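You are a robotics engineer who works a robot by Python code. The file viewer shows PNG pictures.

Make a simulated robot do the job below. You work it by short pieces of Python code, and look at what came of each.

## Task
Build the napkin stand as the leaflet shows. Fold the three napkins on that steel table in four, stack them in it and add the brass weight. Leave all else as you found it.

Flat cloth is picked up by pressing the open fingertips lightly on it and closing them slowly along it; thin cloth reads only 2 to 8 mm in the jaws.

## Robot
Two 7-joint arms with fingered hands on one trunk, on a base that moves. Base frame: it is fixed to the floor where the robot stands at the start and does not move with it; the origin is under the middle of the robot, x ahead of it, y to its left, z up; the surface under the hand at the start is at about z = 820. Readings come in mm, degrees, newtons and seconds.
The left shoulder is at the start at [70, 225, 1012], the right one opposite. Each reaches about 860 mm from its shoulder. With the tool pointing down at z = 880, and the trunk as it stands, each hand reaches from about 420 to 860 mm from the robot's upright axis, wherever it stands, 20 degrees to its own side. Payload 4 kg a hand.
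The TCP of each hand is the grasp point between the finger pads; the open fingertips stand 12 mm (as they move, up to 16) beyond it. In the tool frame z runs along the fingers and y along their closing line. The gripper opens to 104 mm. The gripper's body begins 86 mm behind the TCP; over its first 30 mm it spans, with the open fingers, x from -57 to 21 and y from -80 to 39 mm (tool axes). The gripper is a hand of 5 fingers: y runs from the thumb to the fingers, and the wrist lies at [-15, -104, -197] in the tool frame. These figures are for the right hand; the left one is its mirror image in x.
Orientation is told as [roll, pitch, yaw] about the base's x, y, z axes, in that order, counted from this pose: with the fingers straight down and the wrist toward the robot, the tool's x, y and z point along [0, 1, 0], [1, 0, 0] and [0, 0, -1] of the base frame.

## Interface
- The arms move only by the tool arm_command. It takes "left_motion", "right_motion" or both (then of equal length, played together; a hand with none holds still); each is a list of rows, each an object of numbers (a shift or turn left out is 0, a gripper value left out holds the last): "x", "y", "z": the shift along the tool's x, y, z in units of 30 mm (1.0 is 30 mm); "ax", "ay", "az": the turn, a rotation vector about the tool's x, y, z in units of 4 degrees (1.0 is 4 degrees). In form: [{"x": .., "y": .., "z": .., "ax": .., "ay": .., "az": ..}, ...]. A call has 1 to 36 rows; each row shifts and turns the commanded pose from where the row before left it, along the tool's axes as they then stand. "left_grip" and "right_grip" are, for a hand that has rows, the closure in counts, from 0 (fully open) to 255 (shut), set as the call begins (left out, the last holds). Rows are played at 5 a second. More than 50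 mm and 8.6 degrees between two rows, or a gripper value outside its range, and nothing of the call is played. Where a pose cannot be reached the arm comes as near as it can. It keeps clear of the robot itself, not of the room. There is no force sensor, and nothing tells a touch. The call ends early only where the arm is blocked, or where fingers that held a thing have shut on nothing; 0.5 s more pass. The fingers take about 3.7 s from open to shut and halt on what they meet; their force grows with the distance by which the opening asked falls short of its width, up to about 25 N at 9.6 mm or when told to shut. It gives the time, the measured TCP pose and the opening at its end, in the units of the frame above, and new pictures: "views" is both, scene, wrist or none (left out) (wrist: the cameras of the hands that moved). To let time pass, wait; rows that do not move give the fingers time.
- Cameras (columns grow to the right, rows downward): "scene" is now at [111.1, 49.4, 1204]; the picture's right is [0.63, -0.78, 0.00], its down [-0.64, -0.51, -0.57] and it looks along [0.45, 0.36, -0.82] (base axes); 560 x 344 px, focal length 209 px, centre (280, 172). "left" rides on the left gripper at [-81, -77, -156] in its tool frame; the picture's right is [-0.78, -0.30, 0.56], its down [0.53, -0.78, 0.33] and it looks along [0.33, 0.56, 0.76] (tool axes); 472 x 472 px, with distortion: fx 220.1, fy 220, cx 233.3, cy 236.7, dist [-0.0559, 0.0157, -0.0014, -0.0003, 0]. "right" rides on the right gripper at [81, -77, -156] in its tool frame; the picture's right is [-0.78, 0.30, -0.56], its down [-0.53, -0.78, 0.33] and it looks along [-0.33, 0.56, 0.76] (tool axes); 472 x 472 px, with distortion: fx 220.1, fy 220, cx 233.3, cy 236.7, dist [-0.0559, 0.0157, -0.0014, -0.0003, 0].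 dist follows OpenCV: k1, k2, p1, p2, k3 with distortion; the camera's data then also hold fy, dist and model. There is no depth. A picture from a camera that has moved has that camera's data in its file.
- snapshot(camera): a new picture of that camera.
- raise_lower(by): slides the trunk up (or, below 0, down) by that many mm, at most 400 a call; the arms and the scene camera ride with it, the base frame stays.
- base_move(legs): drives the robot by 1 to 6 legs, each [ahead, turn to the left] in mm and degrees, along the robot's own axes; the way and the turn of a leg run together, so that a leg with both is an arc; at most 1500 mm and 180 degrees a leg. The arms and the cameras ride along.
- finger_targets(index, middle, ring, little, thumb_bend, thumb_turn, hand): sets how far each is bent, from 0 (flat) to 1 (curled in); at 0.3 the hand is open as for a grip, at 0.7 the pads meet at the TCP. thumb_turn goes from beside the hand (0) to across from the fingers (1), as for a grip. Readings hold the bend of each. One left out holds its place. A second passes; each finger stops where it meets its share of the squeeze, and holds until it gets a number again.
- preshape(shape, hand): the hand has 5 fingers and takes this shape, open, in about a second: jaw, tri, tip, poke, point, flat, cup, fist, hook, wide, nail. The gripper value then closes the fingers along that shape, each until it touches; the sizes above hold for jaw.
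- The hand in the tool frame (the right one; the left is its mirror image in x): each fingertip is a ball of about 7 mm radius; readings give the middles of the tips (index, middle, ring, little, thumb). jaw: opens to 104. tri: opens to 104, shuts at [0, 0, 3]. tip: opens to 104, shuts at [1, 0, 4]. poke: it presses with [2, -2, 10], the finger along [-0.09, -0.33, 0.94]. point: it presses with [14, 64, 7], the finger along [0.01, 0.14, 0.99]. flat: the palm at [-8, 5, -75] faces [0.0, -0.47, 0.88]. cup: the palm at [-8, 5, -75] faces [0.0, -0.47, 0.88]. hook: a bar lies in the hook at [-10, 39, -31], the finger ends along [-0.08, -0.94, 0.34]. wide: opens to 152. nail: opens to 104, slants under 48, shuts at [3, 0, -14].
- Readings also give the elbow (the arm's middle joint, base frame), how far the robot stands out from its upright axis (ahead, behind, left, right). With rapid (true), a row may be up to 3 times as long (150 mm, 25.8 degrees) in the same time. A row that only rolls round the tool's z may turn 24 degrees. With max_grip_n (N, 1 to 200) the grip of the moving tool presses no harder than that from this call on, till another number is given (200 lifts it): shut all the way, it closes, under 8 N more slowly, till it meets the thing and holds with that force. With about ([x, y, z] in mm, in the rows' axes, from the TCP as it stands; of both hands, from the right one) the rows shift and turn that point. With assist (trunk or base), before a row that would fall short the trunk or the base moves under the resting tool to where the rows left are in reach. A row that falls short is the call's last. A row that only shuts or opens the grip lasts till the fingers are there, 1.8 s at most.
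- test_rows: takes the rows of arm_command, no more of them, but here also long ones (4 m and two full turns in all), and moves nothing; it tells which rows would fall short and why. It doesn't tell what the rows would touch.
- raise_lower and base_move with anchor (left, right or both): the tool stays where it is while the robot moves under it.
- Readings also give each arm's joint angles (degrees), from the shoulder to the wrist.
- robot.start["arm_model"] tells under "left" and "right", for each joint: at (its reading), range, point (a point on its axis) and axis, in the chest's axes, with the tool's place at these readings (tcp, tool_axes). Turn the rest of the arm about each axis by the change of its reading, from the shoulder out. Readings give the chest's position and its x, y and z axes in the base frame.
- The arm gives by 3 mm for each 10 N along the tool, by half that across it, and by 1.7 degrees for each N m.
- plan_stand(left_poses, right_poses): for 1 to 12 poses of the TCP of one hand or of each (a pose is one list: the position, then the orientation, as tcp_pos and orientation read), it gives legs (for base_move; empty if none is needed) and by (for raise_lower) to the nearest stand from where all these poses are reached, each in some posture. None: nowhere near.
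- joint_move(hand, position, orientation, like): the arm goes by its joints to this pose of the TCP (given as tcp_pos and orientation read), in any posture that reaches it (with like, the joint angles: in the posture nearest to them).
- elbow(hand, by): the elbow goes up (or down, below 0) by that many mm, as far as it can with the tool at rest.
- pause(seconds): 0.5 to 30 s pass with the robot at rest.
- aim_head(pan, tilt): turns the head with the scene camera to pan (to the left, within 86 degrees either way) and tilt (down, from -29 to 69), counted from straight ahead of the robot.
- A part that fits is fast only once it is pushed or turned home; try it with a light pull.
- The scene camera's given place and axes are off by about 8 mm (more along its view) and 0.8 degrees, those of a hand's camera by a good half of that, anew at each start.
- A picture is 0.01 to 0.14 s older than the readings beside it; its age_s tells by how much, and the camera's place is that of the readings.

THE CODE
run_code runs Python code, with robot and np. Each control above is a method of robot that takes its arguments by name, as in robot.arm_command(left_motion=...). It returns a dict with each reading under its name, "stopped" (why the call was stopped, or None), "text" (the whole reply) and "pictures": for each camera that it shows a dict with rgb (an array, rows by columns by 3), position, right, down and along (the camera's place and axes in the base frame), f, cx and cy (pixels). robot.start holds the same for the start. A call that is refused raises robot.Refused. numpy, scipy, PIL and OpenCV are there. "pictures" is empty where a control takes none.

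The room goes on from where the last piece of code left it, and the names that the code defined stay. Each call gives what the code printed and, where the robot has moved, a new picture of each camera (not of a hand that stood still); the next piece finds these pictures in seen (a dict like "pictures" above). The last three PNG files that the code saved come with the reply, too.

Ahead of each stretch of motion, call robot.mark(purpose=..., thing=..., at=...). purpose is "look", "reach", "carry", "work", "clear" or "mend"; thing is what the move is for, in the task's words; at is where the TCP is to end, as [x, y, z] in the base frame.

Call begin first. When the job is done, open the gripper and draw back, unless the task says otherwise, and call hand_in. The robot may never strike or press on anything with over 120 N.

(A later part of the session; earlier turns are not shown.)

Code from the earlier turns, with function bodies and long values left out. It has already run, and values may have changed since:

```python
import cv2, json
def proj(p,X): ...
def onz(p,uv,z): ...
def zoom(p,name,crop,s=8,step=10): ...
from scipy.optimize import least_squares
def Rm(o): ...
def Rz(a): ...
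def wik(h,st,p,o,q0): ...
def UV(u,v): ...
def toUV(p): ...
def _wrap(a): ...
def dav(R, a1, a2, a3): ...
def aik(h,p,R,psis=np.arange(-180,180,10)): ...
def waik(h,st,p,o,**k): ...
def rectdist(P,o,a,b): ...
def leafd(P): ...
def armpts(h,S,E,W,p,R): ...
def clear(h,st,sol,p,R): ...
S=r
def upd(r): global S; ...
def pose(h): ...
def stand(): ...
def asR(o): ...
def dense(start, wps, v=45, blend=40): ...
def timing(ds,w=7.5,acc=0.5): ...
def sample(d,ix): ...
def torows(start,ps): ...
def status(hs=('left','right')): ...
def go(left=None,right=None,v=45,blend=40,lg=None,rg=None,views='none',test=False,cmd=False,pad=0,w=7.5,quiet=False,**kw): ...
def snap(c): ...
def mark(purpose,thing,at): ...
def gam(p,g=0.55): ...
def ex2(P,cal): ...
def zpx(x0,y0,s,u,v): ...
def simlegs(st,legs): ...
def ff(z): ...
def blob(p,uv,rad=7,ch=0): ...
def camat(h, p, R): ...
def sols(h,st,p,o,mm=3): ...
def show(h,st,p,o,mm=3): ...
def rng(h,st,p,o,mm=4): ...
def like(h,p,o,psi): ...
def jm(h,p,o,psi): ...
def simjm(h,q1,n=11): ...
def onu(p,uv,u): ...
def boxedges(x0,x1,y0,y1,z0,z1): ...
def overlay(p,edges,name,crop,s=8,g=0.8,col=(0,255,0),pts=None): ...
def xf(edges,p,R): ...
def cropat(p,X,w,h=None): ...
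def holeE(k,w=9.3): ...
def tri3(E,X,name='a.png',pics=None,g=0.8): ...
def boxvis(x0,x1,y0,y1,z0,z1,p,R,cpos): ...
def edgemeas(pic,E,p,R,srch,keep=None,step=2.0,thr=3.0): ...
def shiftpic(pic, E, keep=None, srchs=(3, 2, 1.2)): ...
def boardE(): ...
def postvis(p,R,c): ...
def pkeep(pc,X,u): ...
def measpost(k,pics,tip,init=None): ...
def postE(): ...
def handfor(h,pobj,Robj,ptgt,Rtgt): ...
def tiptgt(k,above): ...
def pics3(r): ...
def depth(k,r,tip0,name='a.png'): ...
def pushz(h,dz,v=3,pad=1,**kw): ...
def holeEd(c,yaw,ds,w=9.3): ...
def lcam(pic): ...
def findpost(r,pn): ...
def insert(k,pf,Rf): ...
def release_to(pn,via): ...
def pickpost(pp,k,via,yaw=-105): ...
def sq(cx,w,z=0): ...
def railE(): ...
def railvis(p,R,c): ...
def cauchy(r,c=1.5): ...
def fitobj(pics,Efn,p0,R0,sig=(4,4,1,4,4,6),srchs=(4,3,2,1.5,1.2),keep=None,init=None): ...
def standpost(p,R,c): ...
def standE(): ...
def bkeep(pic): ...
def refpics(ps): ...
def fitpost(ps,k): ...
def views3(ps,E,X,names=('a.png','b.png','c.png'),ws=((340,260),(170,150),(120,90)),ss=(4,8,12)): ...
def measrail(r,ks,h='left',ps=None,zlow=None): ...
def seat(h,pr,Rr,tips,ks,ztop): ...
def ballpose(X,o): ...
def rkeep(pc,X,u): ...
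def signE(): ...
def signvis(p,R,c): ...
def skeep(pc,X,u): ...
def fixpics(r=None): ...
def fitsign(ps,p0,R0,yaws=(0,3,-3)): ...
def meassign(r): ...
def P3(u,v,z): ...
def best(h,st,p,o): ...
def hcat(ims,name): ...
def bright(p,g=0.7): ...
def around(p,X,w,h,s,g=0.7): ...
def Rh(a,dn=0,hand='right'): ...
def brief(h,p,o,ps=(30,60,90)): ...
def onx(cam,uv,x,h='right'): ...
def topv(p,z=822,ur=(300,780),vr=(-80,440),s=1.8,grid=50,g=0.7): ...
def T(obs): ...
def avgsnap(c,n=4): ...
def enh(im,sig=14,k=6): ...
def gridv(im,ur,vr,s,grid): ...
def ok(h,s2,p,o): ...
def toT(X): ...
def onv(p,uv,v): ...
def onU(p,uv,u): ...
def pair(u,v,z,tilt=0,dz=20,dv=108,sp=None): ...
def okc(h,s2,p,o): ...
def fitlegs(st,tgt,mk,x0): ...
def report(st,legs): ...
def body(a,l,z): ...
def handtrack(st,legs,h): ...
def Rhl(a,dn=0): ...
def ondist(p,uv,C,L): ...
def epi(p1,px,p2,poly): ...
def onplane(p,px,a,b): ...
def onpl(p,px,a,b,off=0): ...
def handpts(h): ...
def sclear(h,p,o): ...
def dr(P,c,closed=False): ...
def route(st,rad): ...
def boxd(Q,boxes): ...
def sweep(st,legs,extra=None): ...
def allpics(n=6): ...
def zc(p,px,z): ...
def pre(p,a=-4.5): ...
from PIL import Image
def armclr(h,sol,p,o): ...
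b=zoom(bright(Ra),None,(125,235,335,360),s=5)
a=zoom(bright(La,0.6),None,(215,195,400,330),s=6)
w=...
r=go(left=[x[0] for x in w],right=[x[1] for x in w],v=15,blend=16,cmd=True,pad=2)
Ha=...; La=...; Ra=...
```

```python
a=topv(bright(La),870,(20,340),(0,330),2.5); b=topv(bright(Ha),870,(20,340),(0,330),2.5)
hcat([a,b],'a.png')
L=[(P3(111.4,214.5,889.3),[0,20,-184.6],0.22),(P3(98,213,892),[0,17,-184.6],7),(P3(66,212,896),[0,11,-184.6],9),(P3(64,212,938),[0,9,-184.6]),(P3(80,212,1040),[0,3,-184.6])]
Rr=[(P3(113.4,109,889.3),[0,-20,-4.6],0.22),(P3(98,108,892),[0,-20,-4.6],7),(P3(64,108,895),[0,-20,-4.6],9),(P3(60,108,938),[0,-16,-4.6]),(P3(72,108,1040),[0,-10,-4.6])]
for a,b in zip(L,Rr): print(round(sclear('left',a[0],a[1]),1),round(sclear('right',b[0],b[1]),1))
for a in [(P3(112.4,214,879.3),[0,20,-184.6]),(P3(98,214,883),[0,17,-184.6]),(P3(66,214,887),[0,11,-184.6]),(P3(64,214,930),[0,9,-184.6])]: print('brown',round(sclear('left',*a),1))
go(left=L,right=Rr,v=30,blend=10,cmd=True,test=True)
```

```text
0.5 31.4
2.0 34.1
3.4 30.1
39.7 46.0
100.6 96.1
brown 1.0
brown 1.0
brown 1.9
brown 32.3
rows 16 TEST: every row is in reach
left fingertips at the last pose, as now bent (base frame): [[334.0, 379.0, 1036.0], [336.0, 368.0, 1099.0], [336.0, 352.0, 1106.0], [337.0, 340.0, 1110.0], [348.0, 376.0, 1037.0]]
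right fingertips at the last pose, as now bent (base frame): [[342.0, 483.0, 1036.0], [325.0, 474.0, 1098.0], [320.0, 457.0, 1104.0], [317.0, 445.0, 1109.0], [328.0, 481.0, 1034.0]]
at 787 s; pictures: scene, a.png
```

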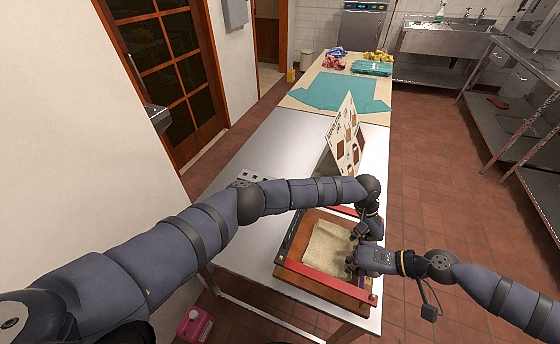

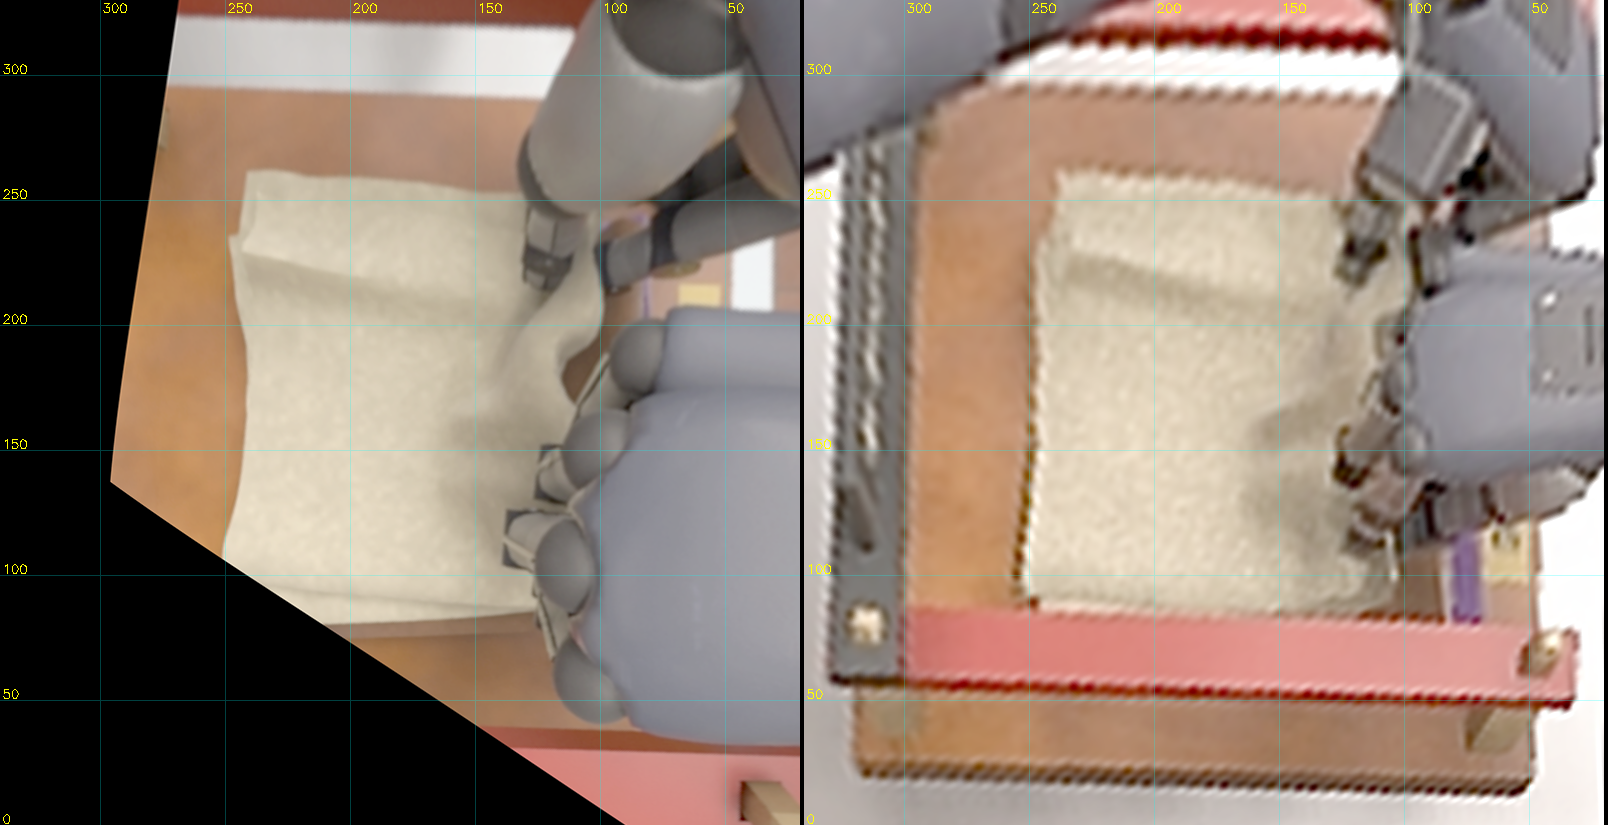

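```python
mark('clear','cream napkin',P3(72,108,1040))
r=go(left=L,right=Rr,v=30,blend=10,cmd=True,lg=213,rg=213,pad=1)
if r:
    La,Ra,Ha=allpics(); hcat([bright(p)['rgb'] for p in (La,Ra,Ha)],'a.png')
    a=topv(bright(La),870,(20,340),(0,330),2.5); b=topv(bright(Ha),870,(20,340),(0,330),2.5)
    hcat([a,b],'b.png')
```

```text
left [337.5, 376.4, 1040.5] [0.1, 3.1, 175.3] w 19.4 q [ 78.   1. -81.  72.  92. -64. -31.] E [707.0, 494.0, 1227.0]
right [338.4, 481.1, 1040.1] [-0.1, -9.8, -4.7] w 19.2 q [ 64.  72. -76. 125. 106. -46. -42.] E [-44.0, 666.0, 1245.0]
stand [ 477.5  875.4  -87.  1295.2] t 791.0 stopped None
  err left [0.8 0.1 0.5] [-0.1 -0.1 -0.1]
  err right [1.3 0.5 0.1] [-0.1  0.2 -0.1]
at 791 s; pictures: scene, right, left, a.png, b.png
```

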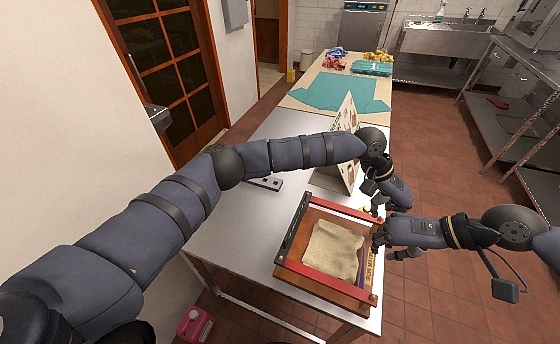

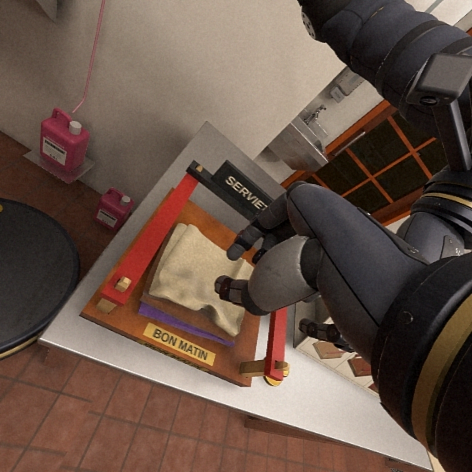

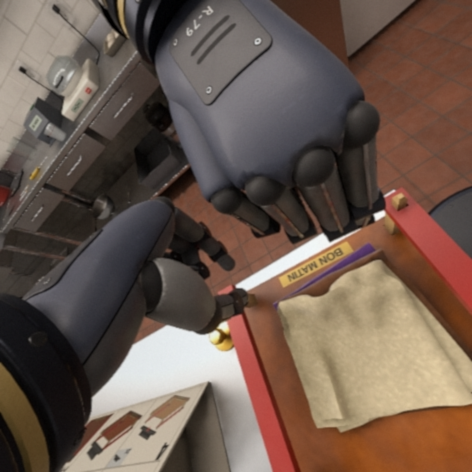

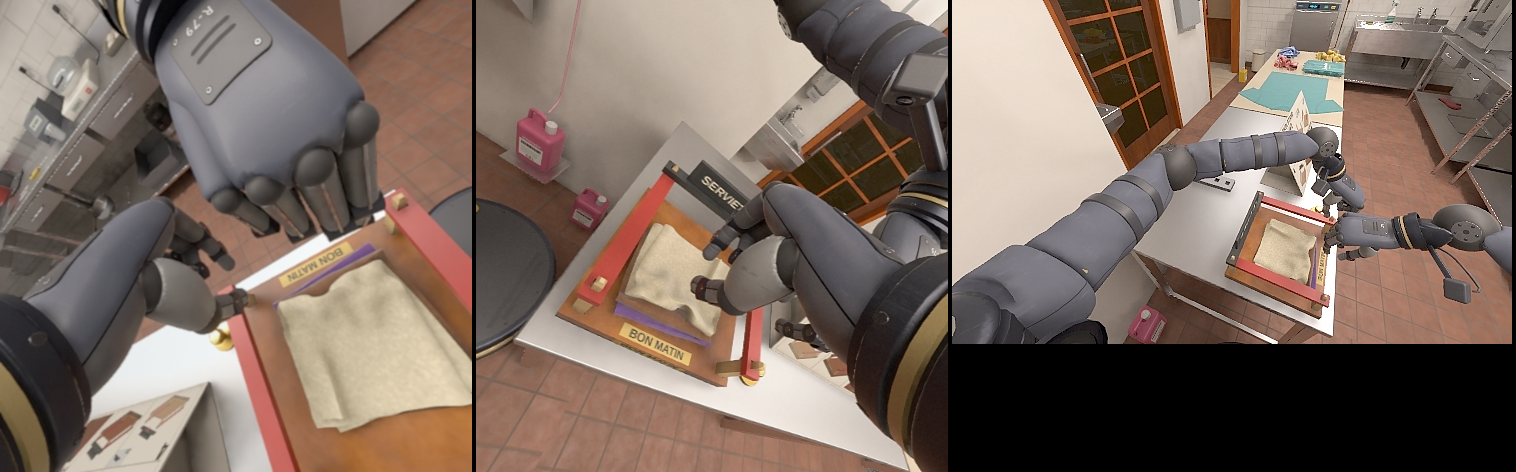

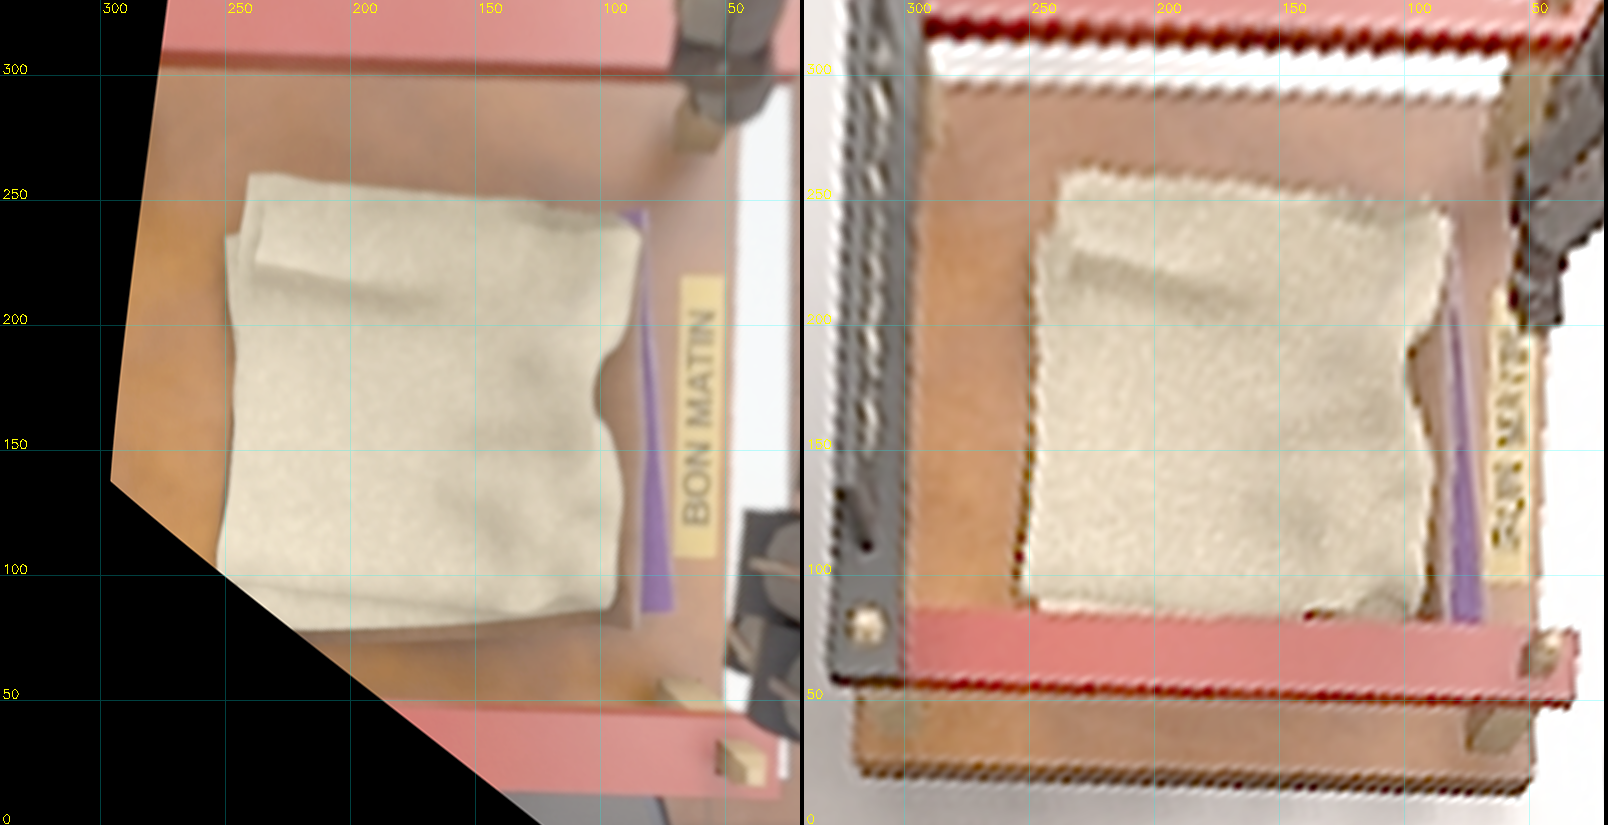

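```python
hcat([zoom(bright(Ra),None,(130,210,310,400),s=6),zoom(bright(La),None,(190,240,400,440),s=4)],'a.png')
W0=P3(79,380,840)
for p in (La,Ra,Ha): print(proj(p,W0[None]).round(1))
hcat([zoom(bright(La),None,(200,315,245,360),s=14,step=5),zoom(bright(Ra),None,(252,355,297,400),s=14,step=5),zoom(bright(Ha),None,(345,190,385,230),s=14,step=5)],'b.png')
```

```text
[[217.9 333.7]]
[[278.5 369. ]]
[[365.9 210.2]]
at 791 s; pictures: a.png, b.png
```

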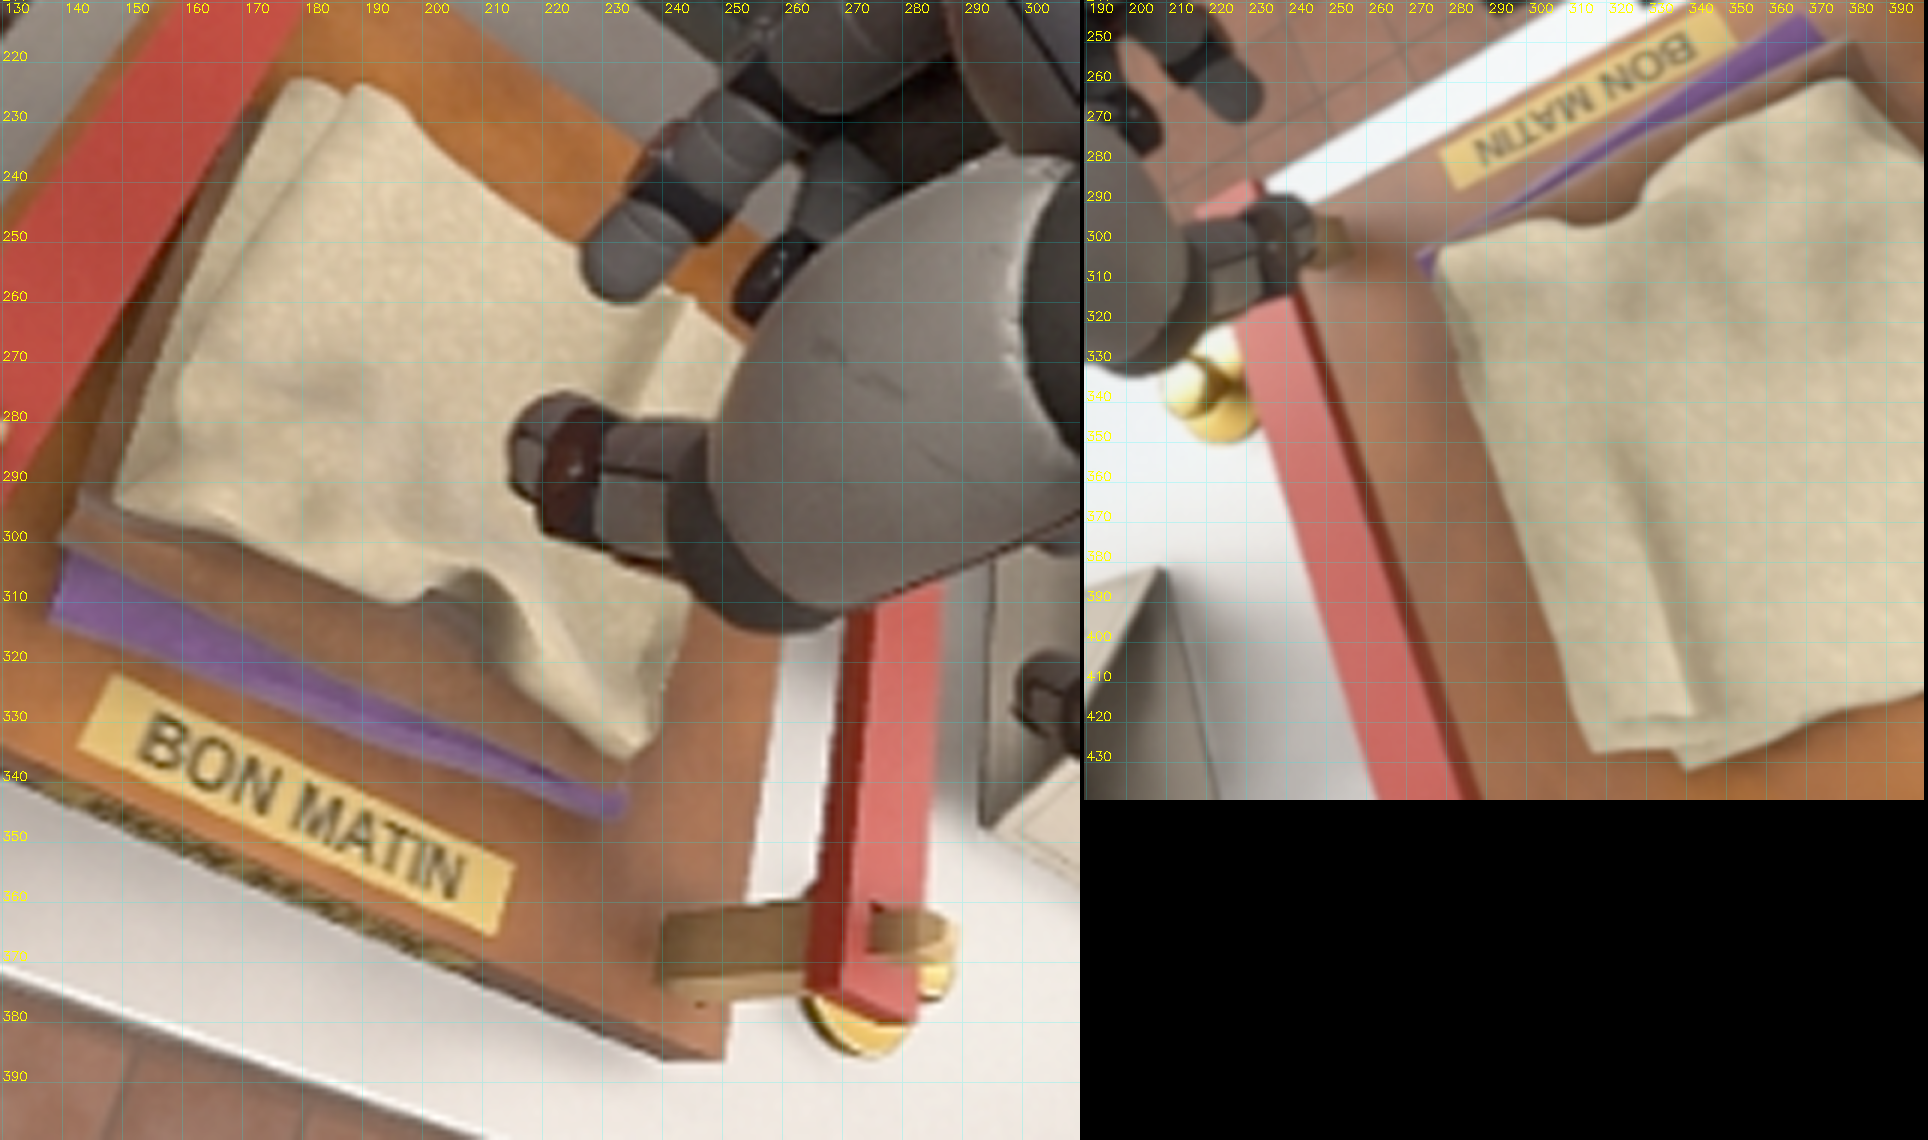

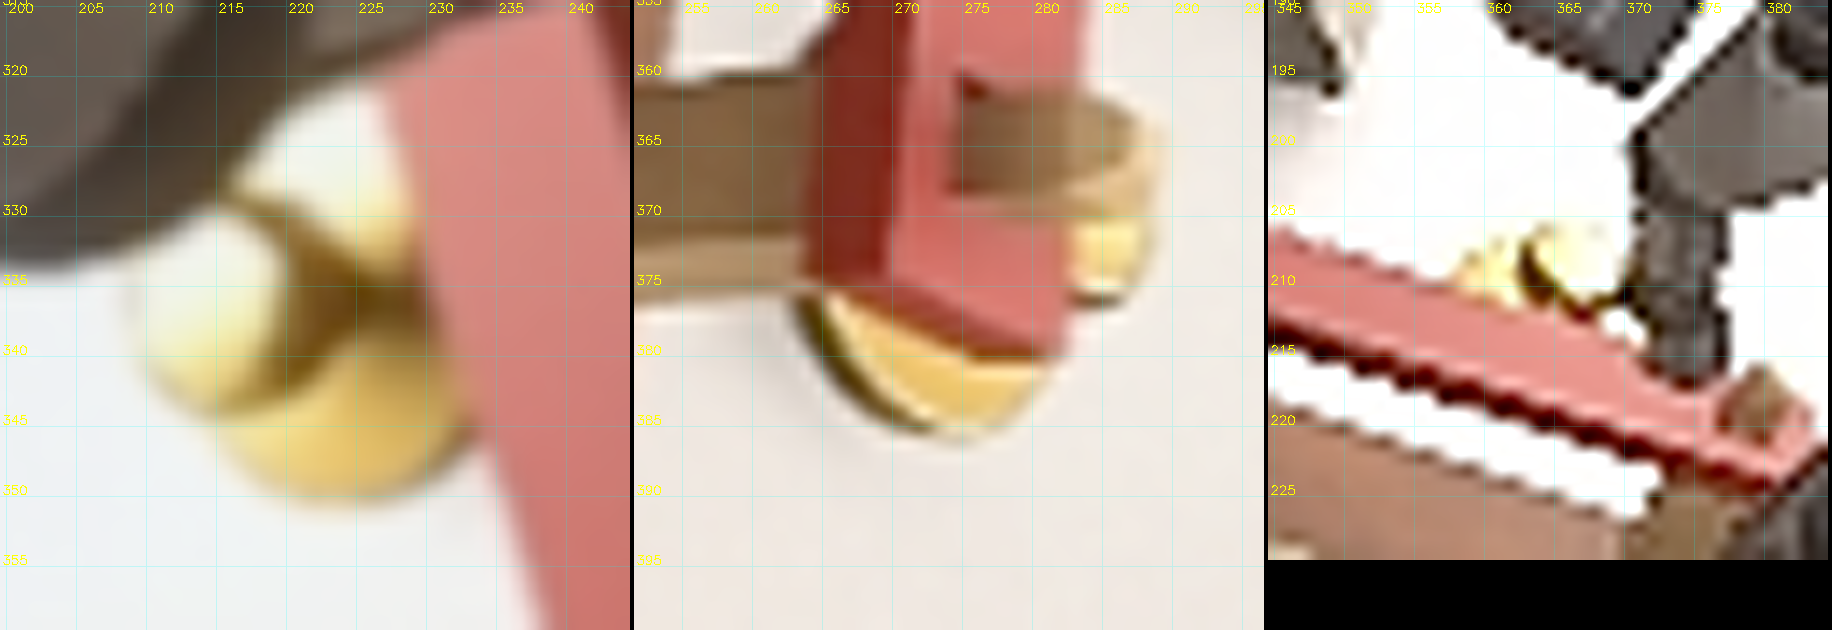

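```python
K=T([(La,(214.2,336.2)),(Ra,(284.6,370.5)),(Ha,(366.6,208.3))]); print(K)
st=stand()
for yaw in (-5,-20,-35,-50,-65,-80,-95):
    for tilt in (0,10,-10):
        o=Rz(yaw)@Rm([0,-tilt,0]); p=np.array([K[0],K[1],844.])
        Wp=p+handpts('right')@o.T
        out,d=sols('right',st,p,o,3)
        print(yaw,tilt,'stand',round(sclear('right',p,o)),'leaf',round(leafd(Wp).min()),'d',round(d),' '.join('%d:m%d/c%d'%(x[0],x[2],armclr('right',x,p,o)[:-1].min()) for x in out[::3]))
```

```text
u,v,z [ 79.2 386.2] 846.7 [[-0.94, -0.83], [-1.29, -0.86], [-0.14, -0.38]]
[321.99 202.69 846.75]
-5 0 stand 63 leaf 34 d 650 
-5 10 stand 60 leaf 48 d 659 
-5 -10 stand 62 leaf 22 d 646 
-20 0 stand 53 leaf 45 d 625 -20:m22/c21 10:m30/c21 40:m31/c21 70:m31/c21 100:m31/c21
-20 10 stand 49 leaf 59 d 626 -20:m25/c21 10:m29/c21 40:m29/c21 70:m29/c21 100:m16/c21
-20 -10 stand 54 leaf 33 d 629 -20:m20/c30 10:m27/c30 40:m27/c30 70:m27/c30 100:m27/c30 130:m9/c30
-35 0 stand 37 leaf 50 d 601 -20:m19/c19 10:m30/c19 40:m42/c19 70:m46/c19 100:m43/c19
-35 10 stand 35 leaf 63 d 595 -20:m20/c5 10:m32/c5 40:m44/c5 70:m48/c5 100:m26/c5
-35 -10 stand 42 leaf 39 d 613 -20:m18/c30 10:m28/c30 40:m37/c30 70:m39/c30 100:m39/c30 130:m15/c30
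-50 0 stand 25 leaf 48 d 580 -20:m16/c20 10:m30/c20 40:m43/c20 70:m52/c20 100:m47/c20 130:m14/c20
-50 10 stand 18 leaf 61 d 568 -20:m16/c6 10:m31/c6 40:m45/c6 70:m56/c6 100:m48/c6 130:m14/c6
-50 -10 stand 34 leaf 36 d 598 -20:m16/c38 10:m28/c38 40:m39/c38 70:m46/c38 100:m46/c38 130:m14/c38
-65 0 stand 18 leaf 47 d 564 -20:m14/c13 10:m29/c13 40:m43/c13 70:m53/c13 100:m46/c13 130:m12/c13
-65 10 stand 9 leaf 59 d 548 -20:m13/c-5 10:m30/c-5 40:m45/c-5 70:m57/c-5 100:m46/c-5 130:m12/c-5
-65 -10 stand 30 leaf 36 d 587 -20:m14/c34 10:m27/c34 40:m40/c34 70:m48/c34 100:m46/c34 130:m13/c34
-80 0 stand 16 leaf 56 d 554 -20:m11/c6 10:m27/c6 40:m42/c6 70:m52/c6 100:m44/c6 130:m12/c6
-80 10 stand 11 leaf 65 d 536 -20:m11/c-17 10:m28/c-17 40:m44/c-17 70:m55/c-17 100:m44/c-17 130:m11/c-17
-80 -10 stand 29 leaf 48 d 579 -20:m12/c29 10:m26/c29 40:m39/c29 70:m48/c29 100:m45/c29 130:m13/c29
-95 0 stand 19 leaf 69 d 552 -20:m10/c1 10:m26/c1 40:m41/c1 70:m50/c1 100:m43/c1 130:m11/c1
-95 10 stand 8 leaf 74 d 534 -20:m9/c-20 10:m26/c-20 40:m42/c-20 70:m52/c-20 100:m42/c-20 130:m10/c-20
-95 -10 stand 32 leaf 63 d 576 -20:m11/c25 10:m25/c25 40:m38/c25 70:m47/c25 100:m44/c25 130:m13/c25
at 791 s; pictures: none, as the robot has not moved
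```

```python
Lw=[(P3(200,205,1092),[0,2,-184.6]),(P3(330,185,1125),[0,0,-181]),(P3(440,160,1135),[0,0,-174]),(P3(460,150,1135),[0,0,-172])]
Rw=[(P3(70,114,1042),[0,-8,-6]),(P3(72,205,1042),[0,-5,-16]),(P3(77,355,1020),[0,0,-32]),(P3(79,384,915),[0,0,-35])]
t=go(left=Lw,right=Rw,v=36,blend=40,cmd=True,test=True)
print([round(sclear('right',*x)) for x in Rw],[round(sclear('left',*x)) for x in Lw],[round(leafd(x[0]+handpts('right')@asR(x[1]).T).min()) for x in Rw])
print([round(leafd((x[0]+asR(x[1])@np.array([81,-77,-156.]))[None]).min()) for x in Rw])
```

```text
rows 16 TEST: every row is in reach
left fingertips at the last pose, as now bent (base frame): [[705.0, 406.0, 1131.0], [726.0, 399.0, 1183.0], [732.0, 384.0, 1190.0], [734.0, 373.0, 1197.0], [738.0, 410.0, 1132.0]]
right fingertips at the last pose, as now bent (base frame): [[336.0, 197.0, 911.0], [315.0, 201.0, 962.0], [303.0, 189.0, 970.0], [296.0, 180.0, 977.0], [309.0, 215.0, 912.0]]
[101, 107, 80, 49] [129, 131, 186, 199] [318, 237, 146, 83]
[533, 462, 331, 266]
at 791 s; pictures: scene
```

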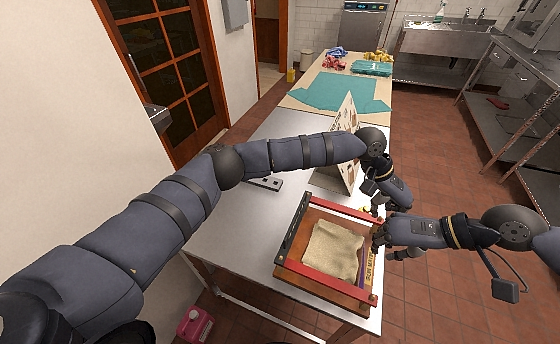

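```python
mark('reach','brass weight',P3(79,384,845))
upd(robot.preshape(shape='tri',hand='right'))
r=go(left=Lw,right=Rw,v=36,blend=40,cmd=True,rg=120,pad=1)
if r:
    La2,Ra2,Ha2=allpics(); hcat([bright(p)['rgb'] for p in (La2,Ra2,Ha2)],'a.png')
    print(proj(Ra2,K[None]),proj(Ha2,K[None]),proj(La2,K[None]))
    hcat([around(bright(Ra2,0.8),K,90,90,8,1) if False else zoom(bright(Ra2,0.85),None,(140,230,300,370),s=7)],'b.png')
```

```text
left [720.7, 407.6, 1135.5] [0.2, 0.0, -172.3] w 19.4 q [ 76.  61. -65. 103. 112. -77. -45.] E [994.0, 659.0, 1261.0]
right [323.4, 205.2, 914.7] [0.0, 0.1, -35.1] w 54.3 q [ 66.  34. -79.  61.  95. -46. -36.] E [99.0, 526.0, 1183.0]
stand [ 477.4  875.3  -87.  1295.5] t 796.4 stopped None
  err left [0.2 0.  0.5] [-0.2 -0.  -0.3]
  err right [ 1.5  0.3 -0.3] [ 0.1  0.1 -0.1]
[[199.11 280.63]] [[366.47 207.96]] [[203.84 198.25]]
at 797 s; pictures: scene, right, left, a.png, b.png
```

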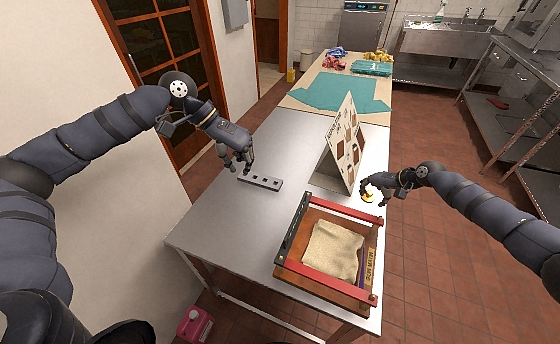

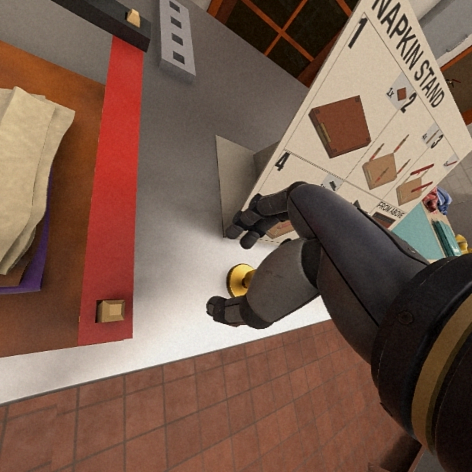

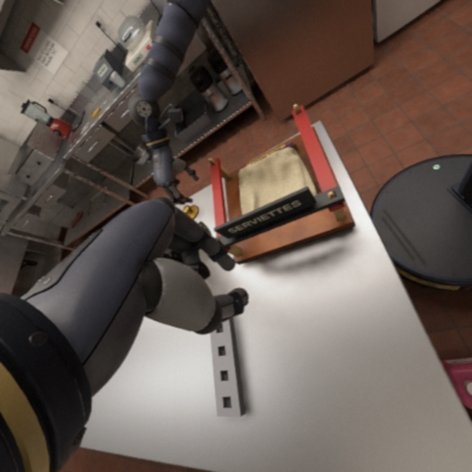

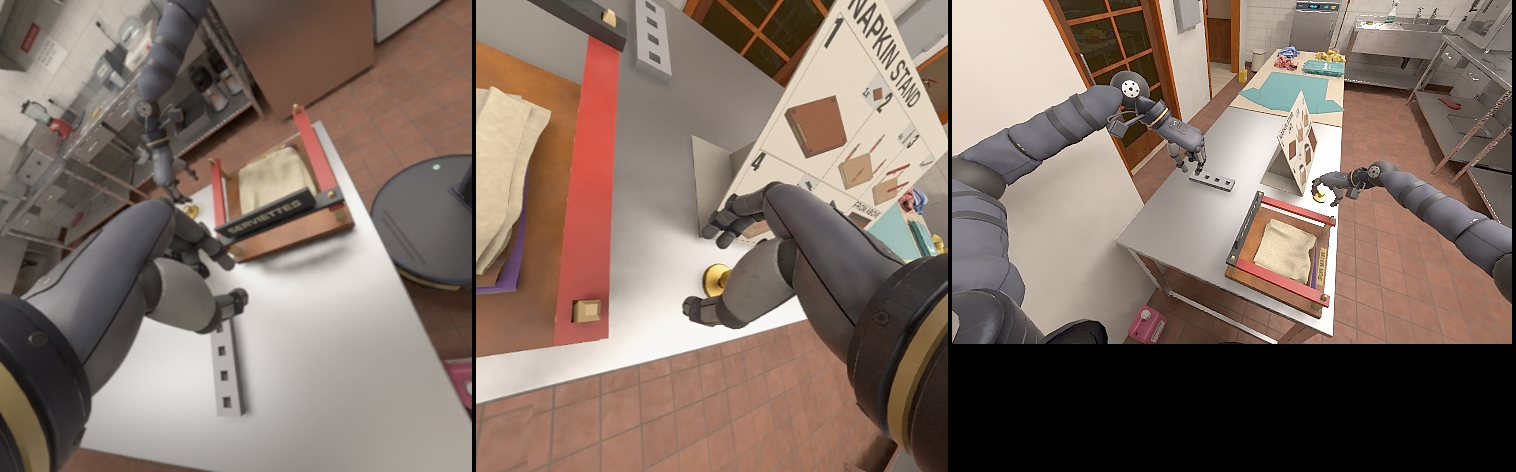

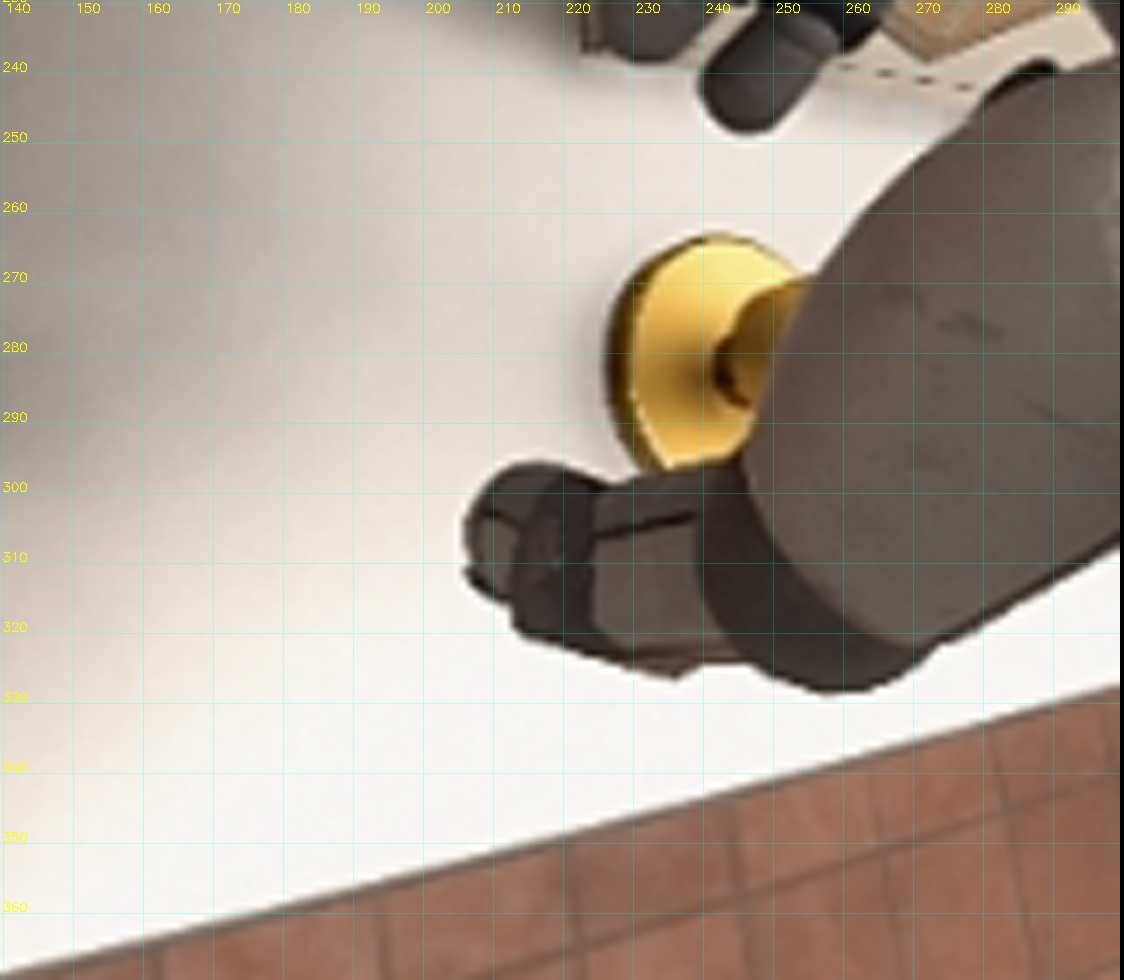

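```python
hcat([zoom(bright(Ha,1.0),None,(300,150,400,240),s=9),zoom(bright(Ha2,1.0),None,(300,150,400,240),s=9)],'a.png')
hcat([zoom(bright(Ra2,0.85),None,(220,255,270,305),s=14,step=5),zoom(bright(La2,0.85),None,(170,190,215,235),s=14,step=5),zoom(bright(Ha2,1.0),None,(350,182,385,215),s=14,step=5)],'b.png')
d=np.abs(Ha['rgb'].astype(int)-Ha2['rgb'].astype(int)).max(2); Image.fromarray(cv2.resize(np.clip(d*3,0,255).astype(np.uint8),None,fx=3,fy=3,interpolation=cv2.INTER_NEAREST)).save('c.png')
print(S['right_fingertips'])
```

```text
[[8.5, 34.9, 3.5], [-9.6, 34.6, 4.0], [-24.7, -7.6, -54.7], [-36.2, -7.4, -62.0], [0.6, -35.3, 2.5]]
at 797 s; pictures: a.png, b.png, c.png
```

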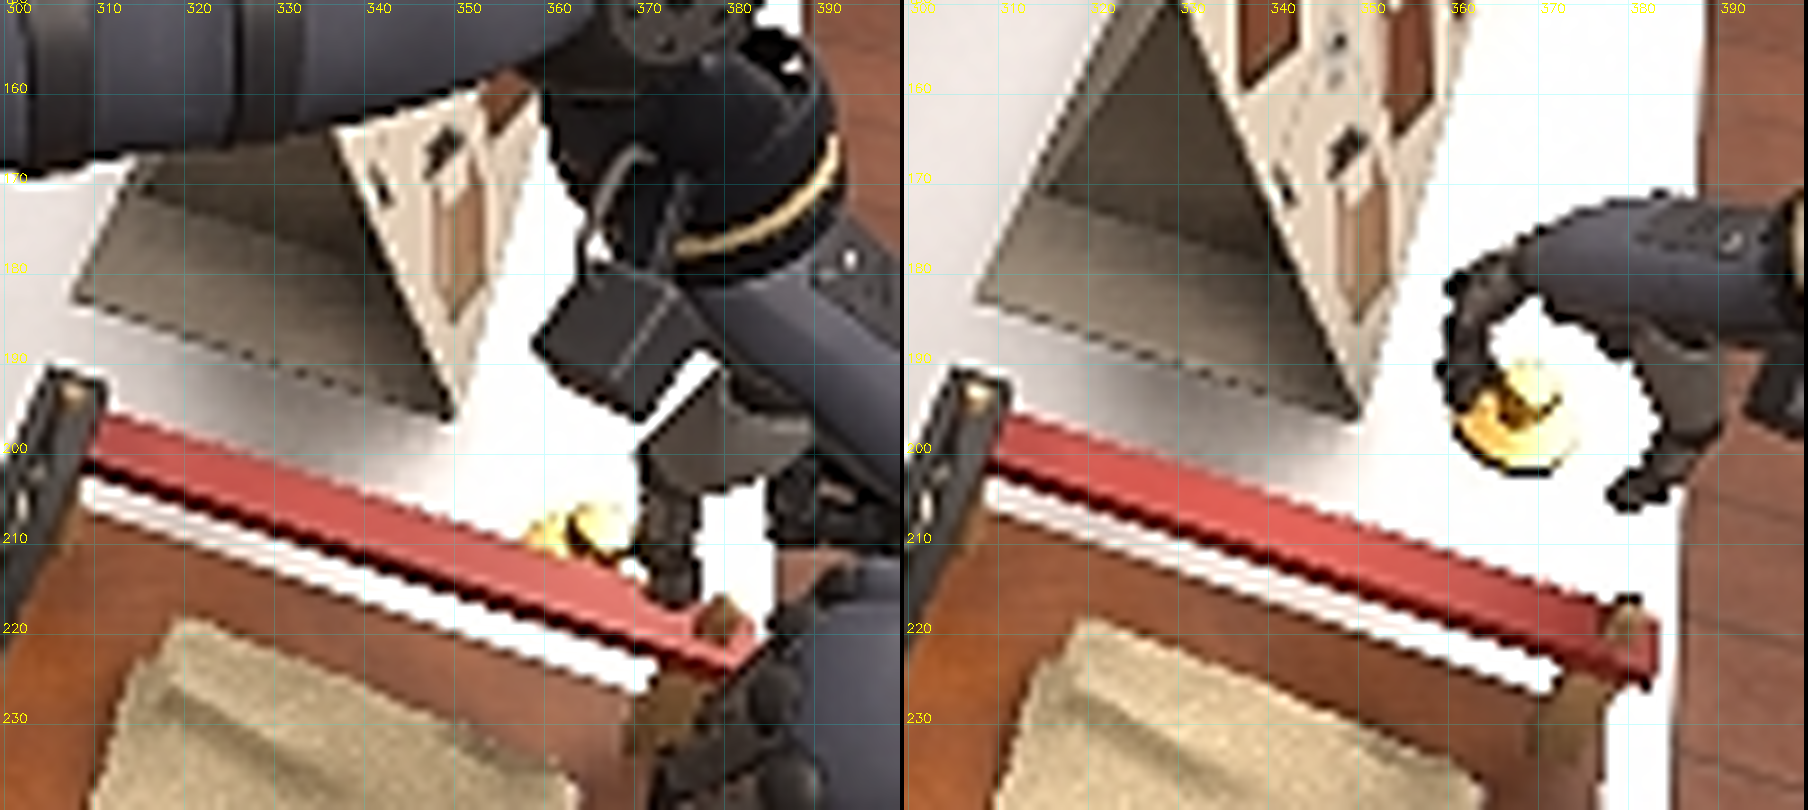

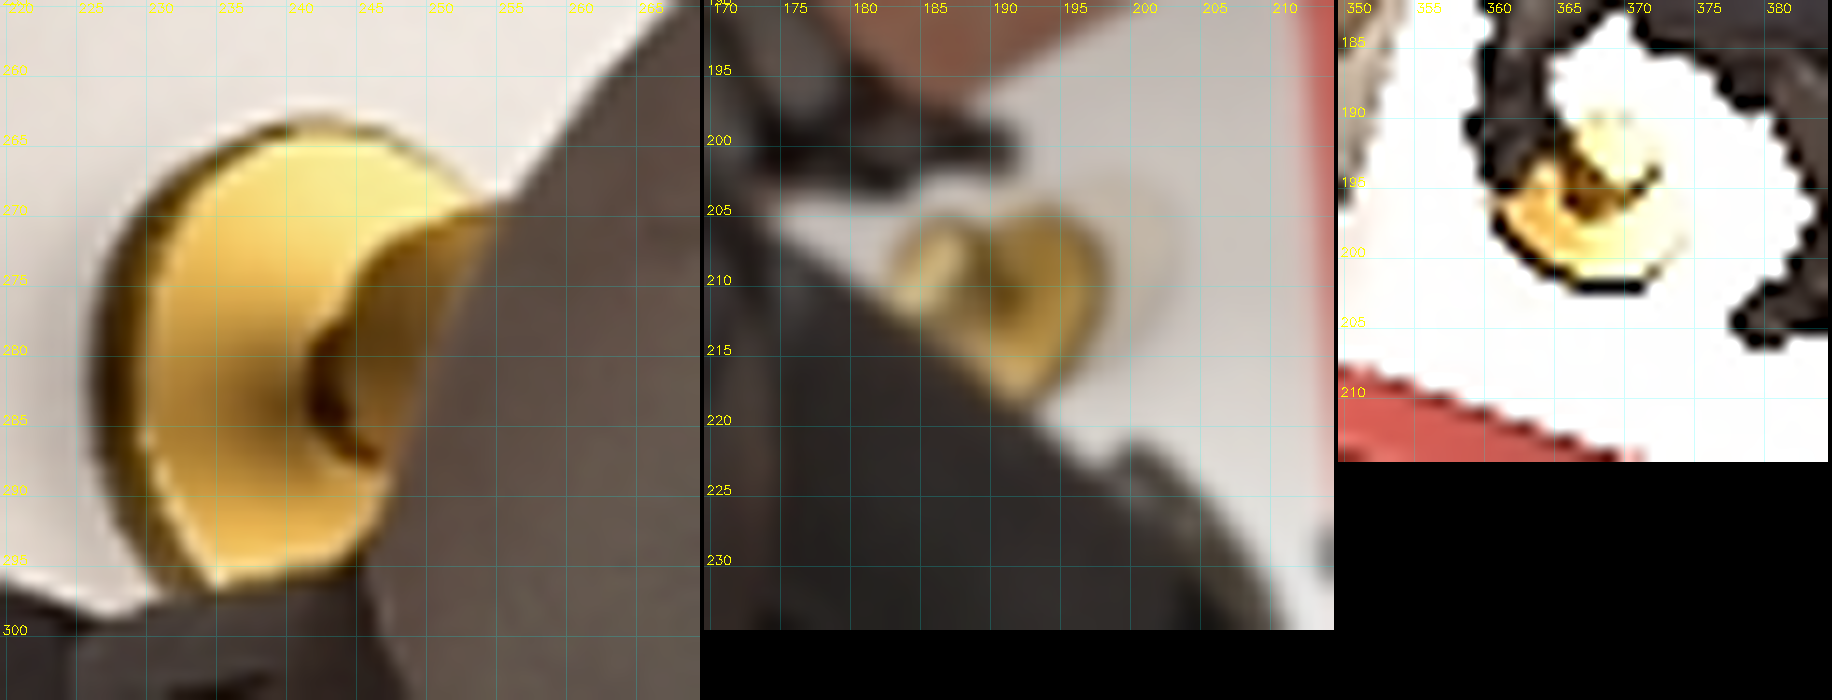

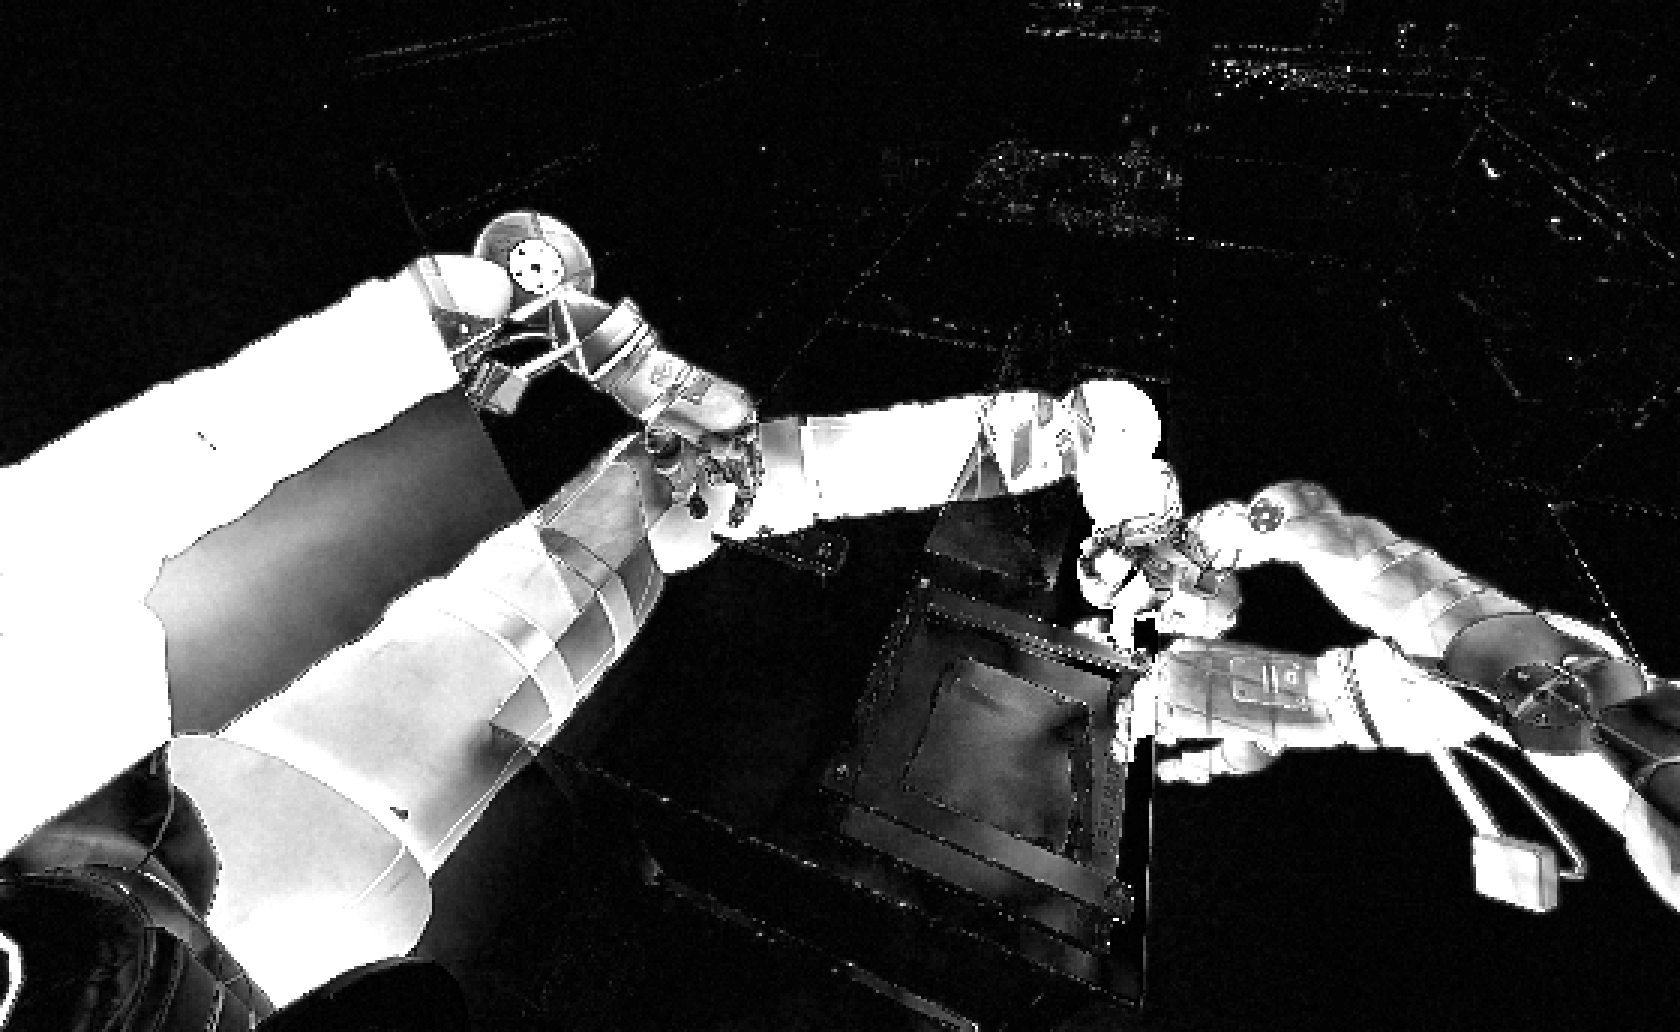

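```python
bot=np.array([(226,282),(226.5,275.5),(229,269.7),(226.6,288.5),(228.4,293.3),(230.8,297)])
top=np.array([(229.6,283),(230.4,275),(233.3,268.6),(238,264.7),(243,263.6),(248,264.8),(252.5,268),(230.2,289),(232.3,293.2),(234.8,296.3)])
neck=np.array([(241.3,283),(242.2,279.3),(242.6,286.2),(246,288)])
def res(x):
    c=x[:2]; o=[]
    for P_,z,r_ in ((bot,819,x[2]),(top,819+x[3],x[2]),(neck,819+x[3],x[4])):
        for px in P_: o.append(np.linalg.norm(onz(Ra2,tuple(px),z)[:2]-c)-r_)
    return o
f_=least_squares(res,[310,140,28,8,10]); print(f_.x.round(1),np.round(f_.fun,1),toUV(f_.x[:2]))
K2=T([(La2,(185.5,208.8)),(Ha2,(369.3,192.5))]); print(K2)
D2=T([(La2,(191.6,211.3)),(Ha2,(367.3,196.5)),(Ra2,(244.5,281.5))]); print(D2)
```

```text
Traceback (most recent call last):
  File "code279", line 9, in <module>
    f_=least_squares(res,[310,140,28,8,10]); print(f_.x.round(1),np.round(f_.fun,1),toUV(f_.x[:2]))
  File "code279", line 7, in res
    for px in P_: o.append(np.linalg.norm(onz(Ra2,tuple(px),z)[:2]-c)-r_)
                                          ~~~~~~~~~~~~~~~~~~~~~~~~^~
ValueError: operands could not be broadcast together with shapes (1,3) (2,)
at 797 s; pictures: none, as the robot has not moved
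```

```python
def res(x):
    c=x[:2]; o=[]
    for P_,z,r_ in ((bot,819,x[2]),(top,819+x[3],x[2]),(neck,819+x[3],x[4])):
        for px in P_: o.append(np.linalg.norm(np.ravel(onz(Ra2,tuple(px),z))[:2]-c)-r_)
    return o
f_=least_squares(res,[310,140,28,8,10]); print(f_.x.round(1),np.round(f_.fun,1),toUV(f_.x[:2]))
K2=T([(La2,(185.5,208.8)),(Ha2,(369.3,192.5))]); print(K2)
D2=T([(La2,(191.6,211.3)),(Ha2,(367.3,196.5)),(Ra2,(244.5,281.5))]); print(D2)
```

```text
[311.9 123.4  26.8   8.7   7.2] [-0.5  0.2  0.8 -0.1  0.1  0.  -0.4 -0.7 -0.3  0.   0.2  0.2 -0.2  0.7  0.3 -0.2  0.2 -0.1  0.1 -0.1] [ 75.47 466.03]
u,v,z [ 74.8 471.1] 843.2 [[-0.47, -0.01], [-0.11, 0.36]]
[310.75 118.4  843.22]
u,v,z [ 77.2 465.9] 822.5 [[-1.07, -0.02], [-0.3, 0.26], [-1.5, 0.71]]
[313.61 123.38 822.46]
at 797 s; pictures: none, as the robot has not moved
```

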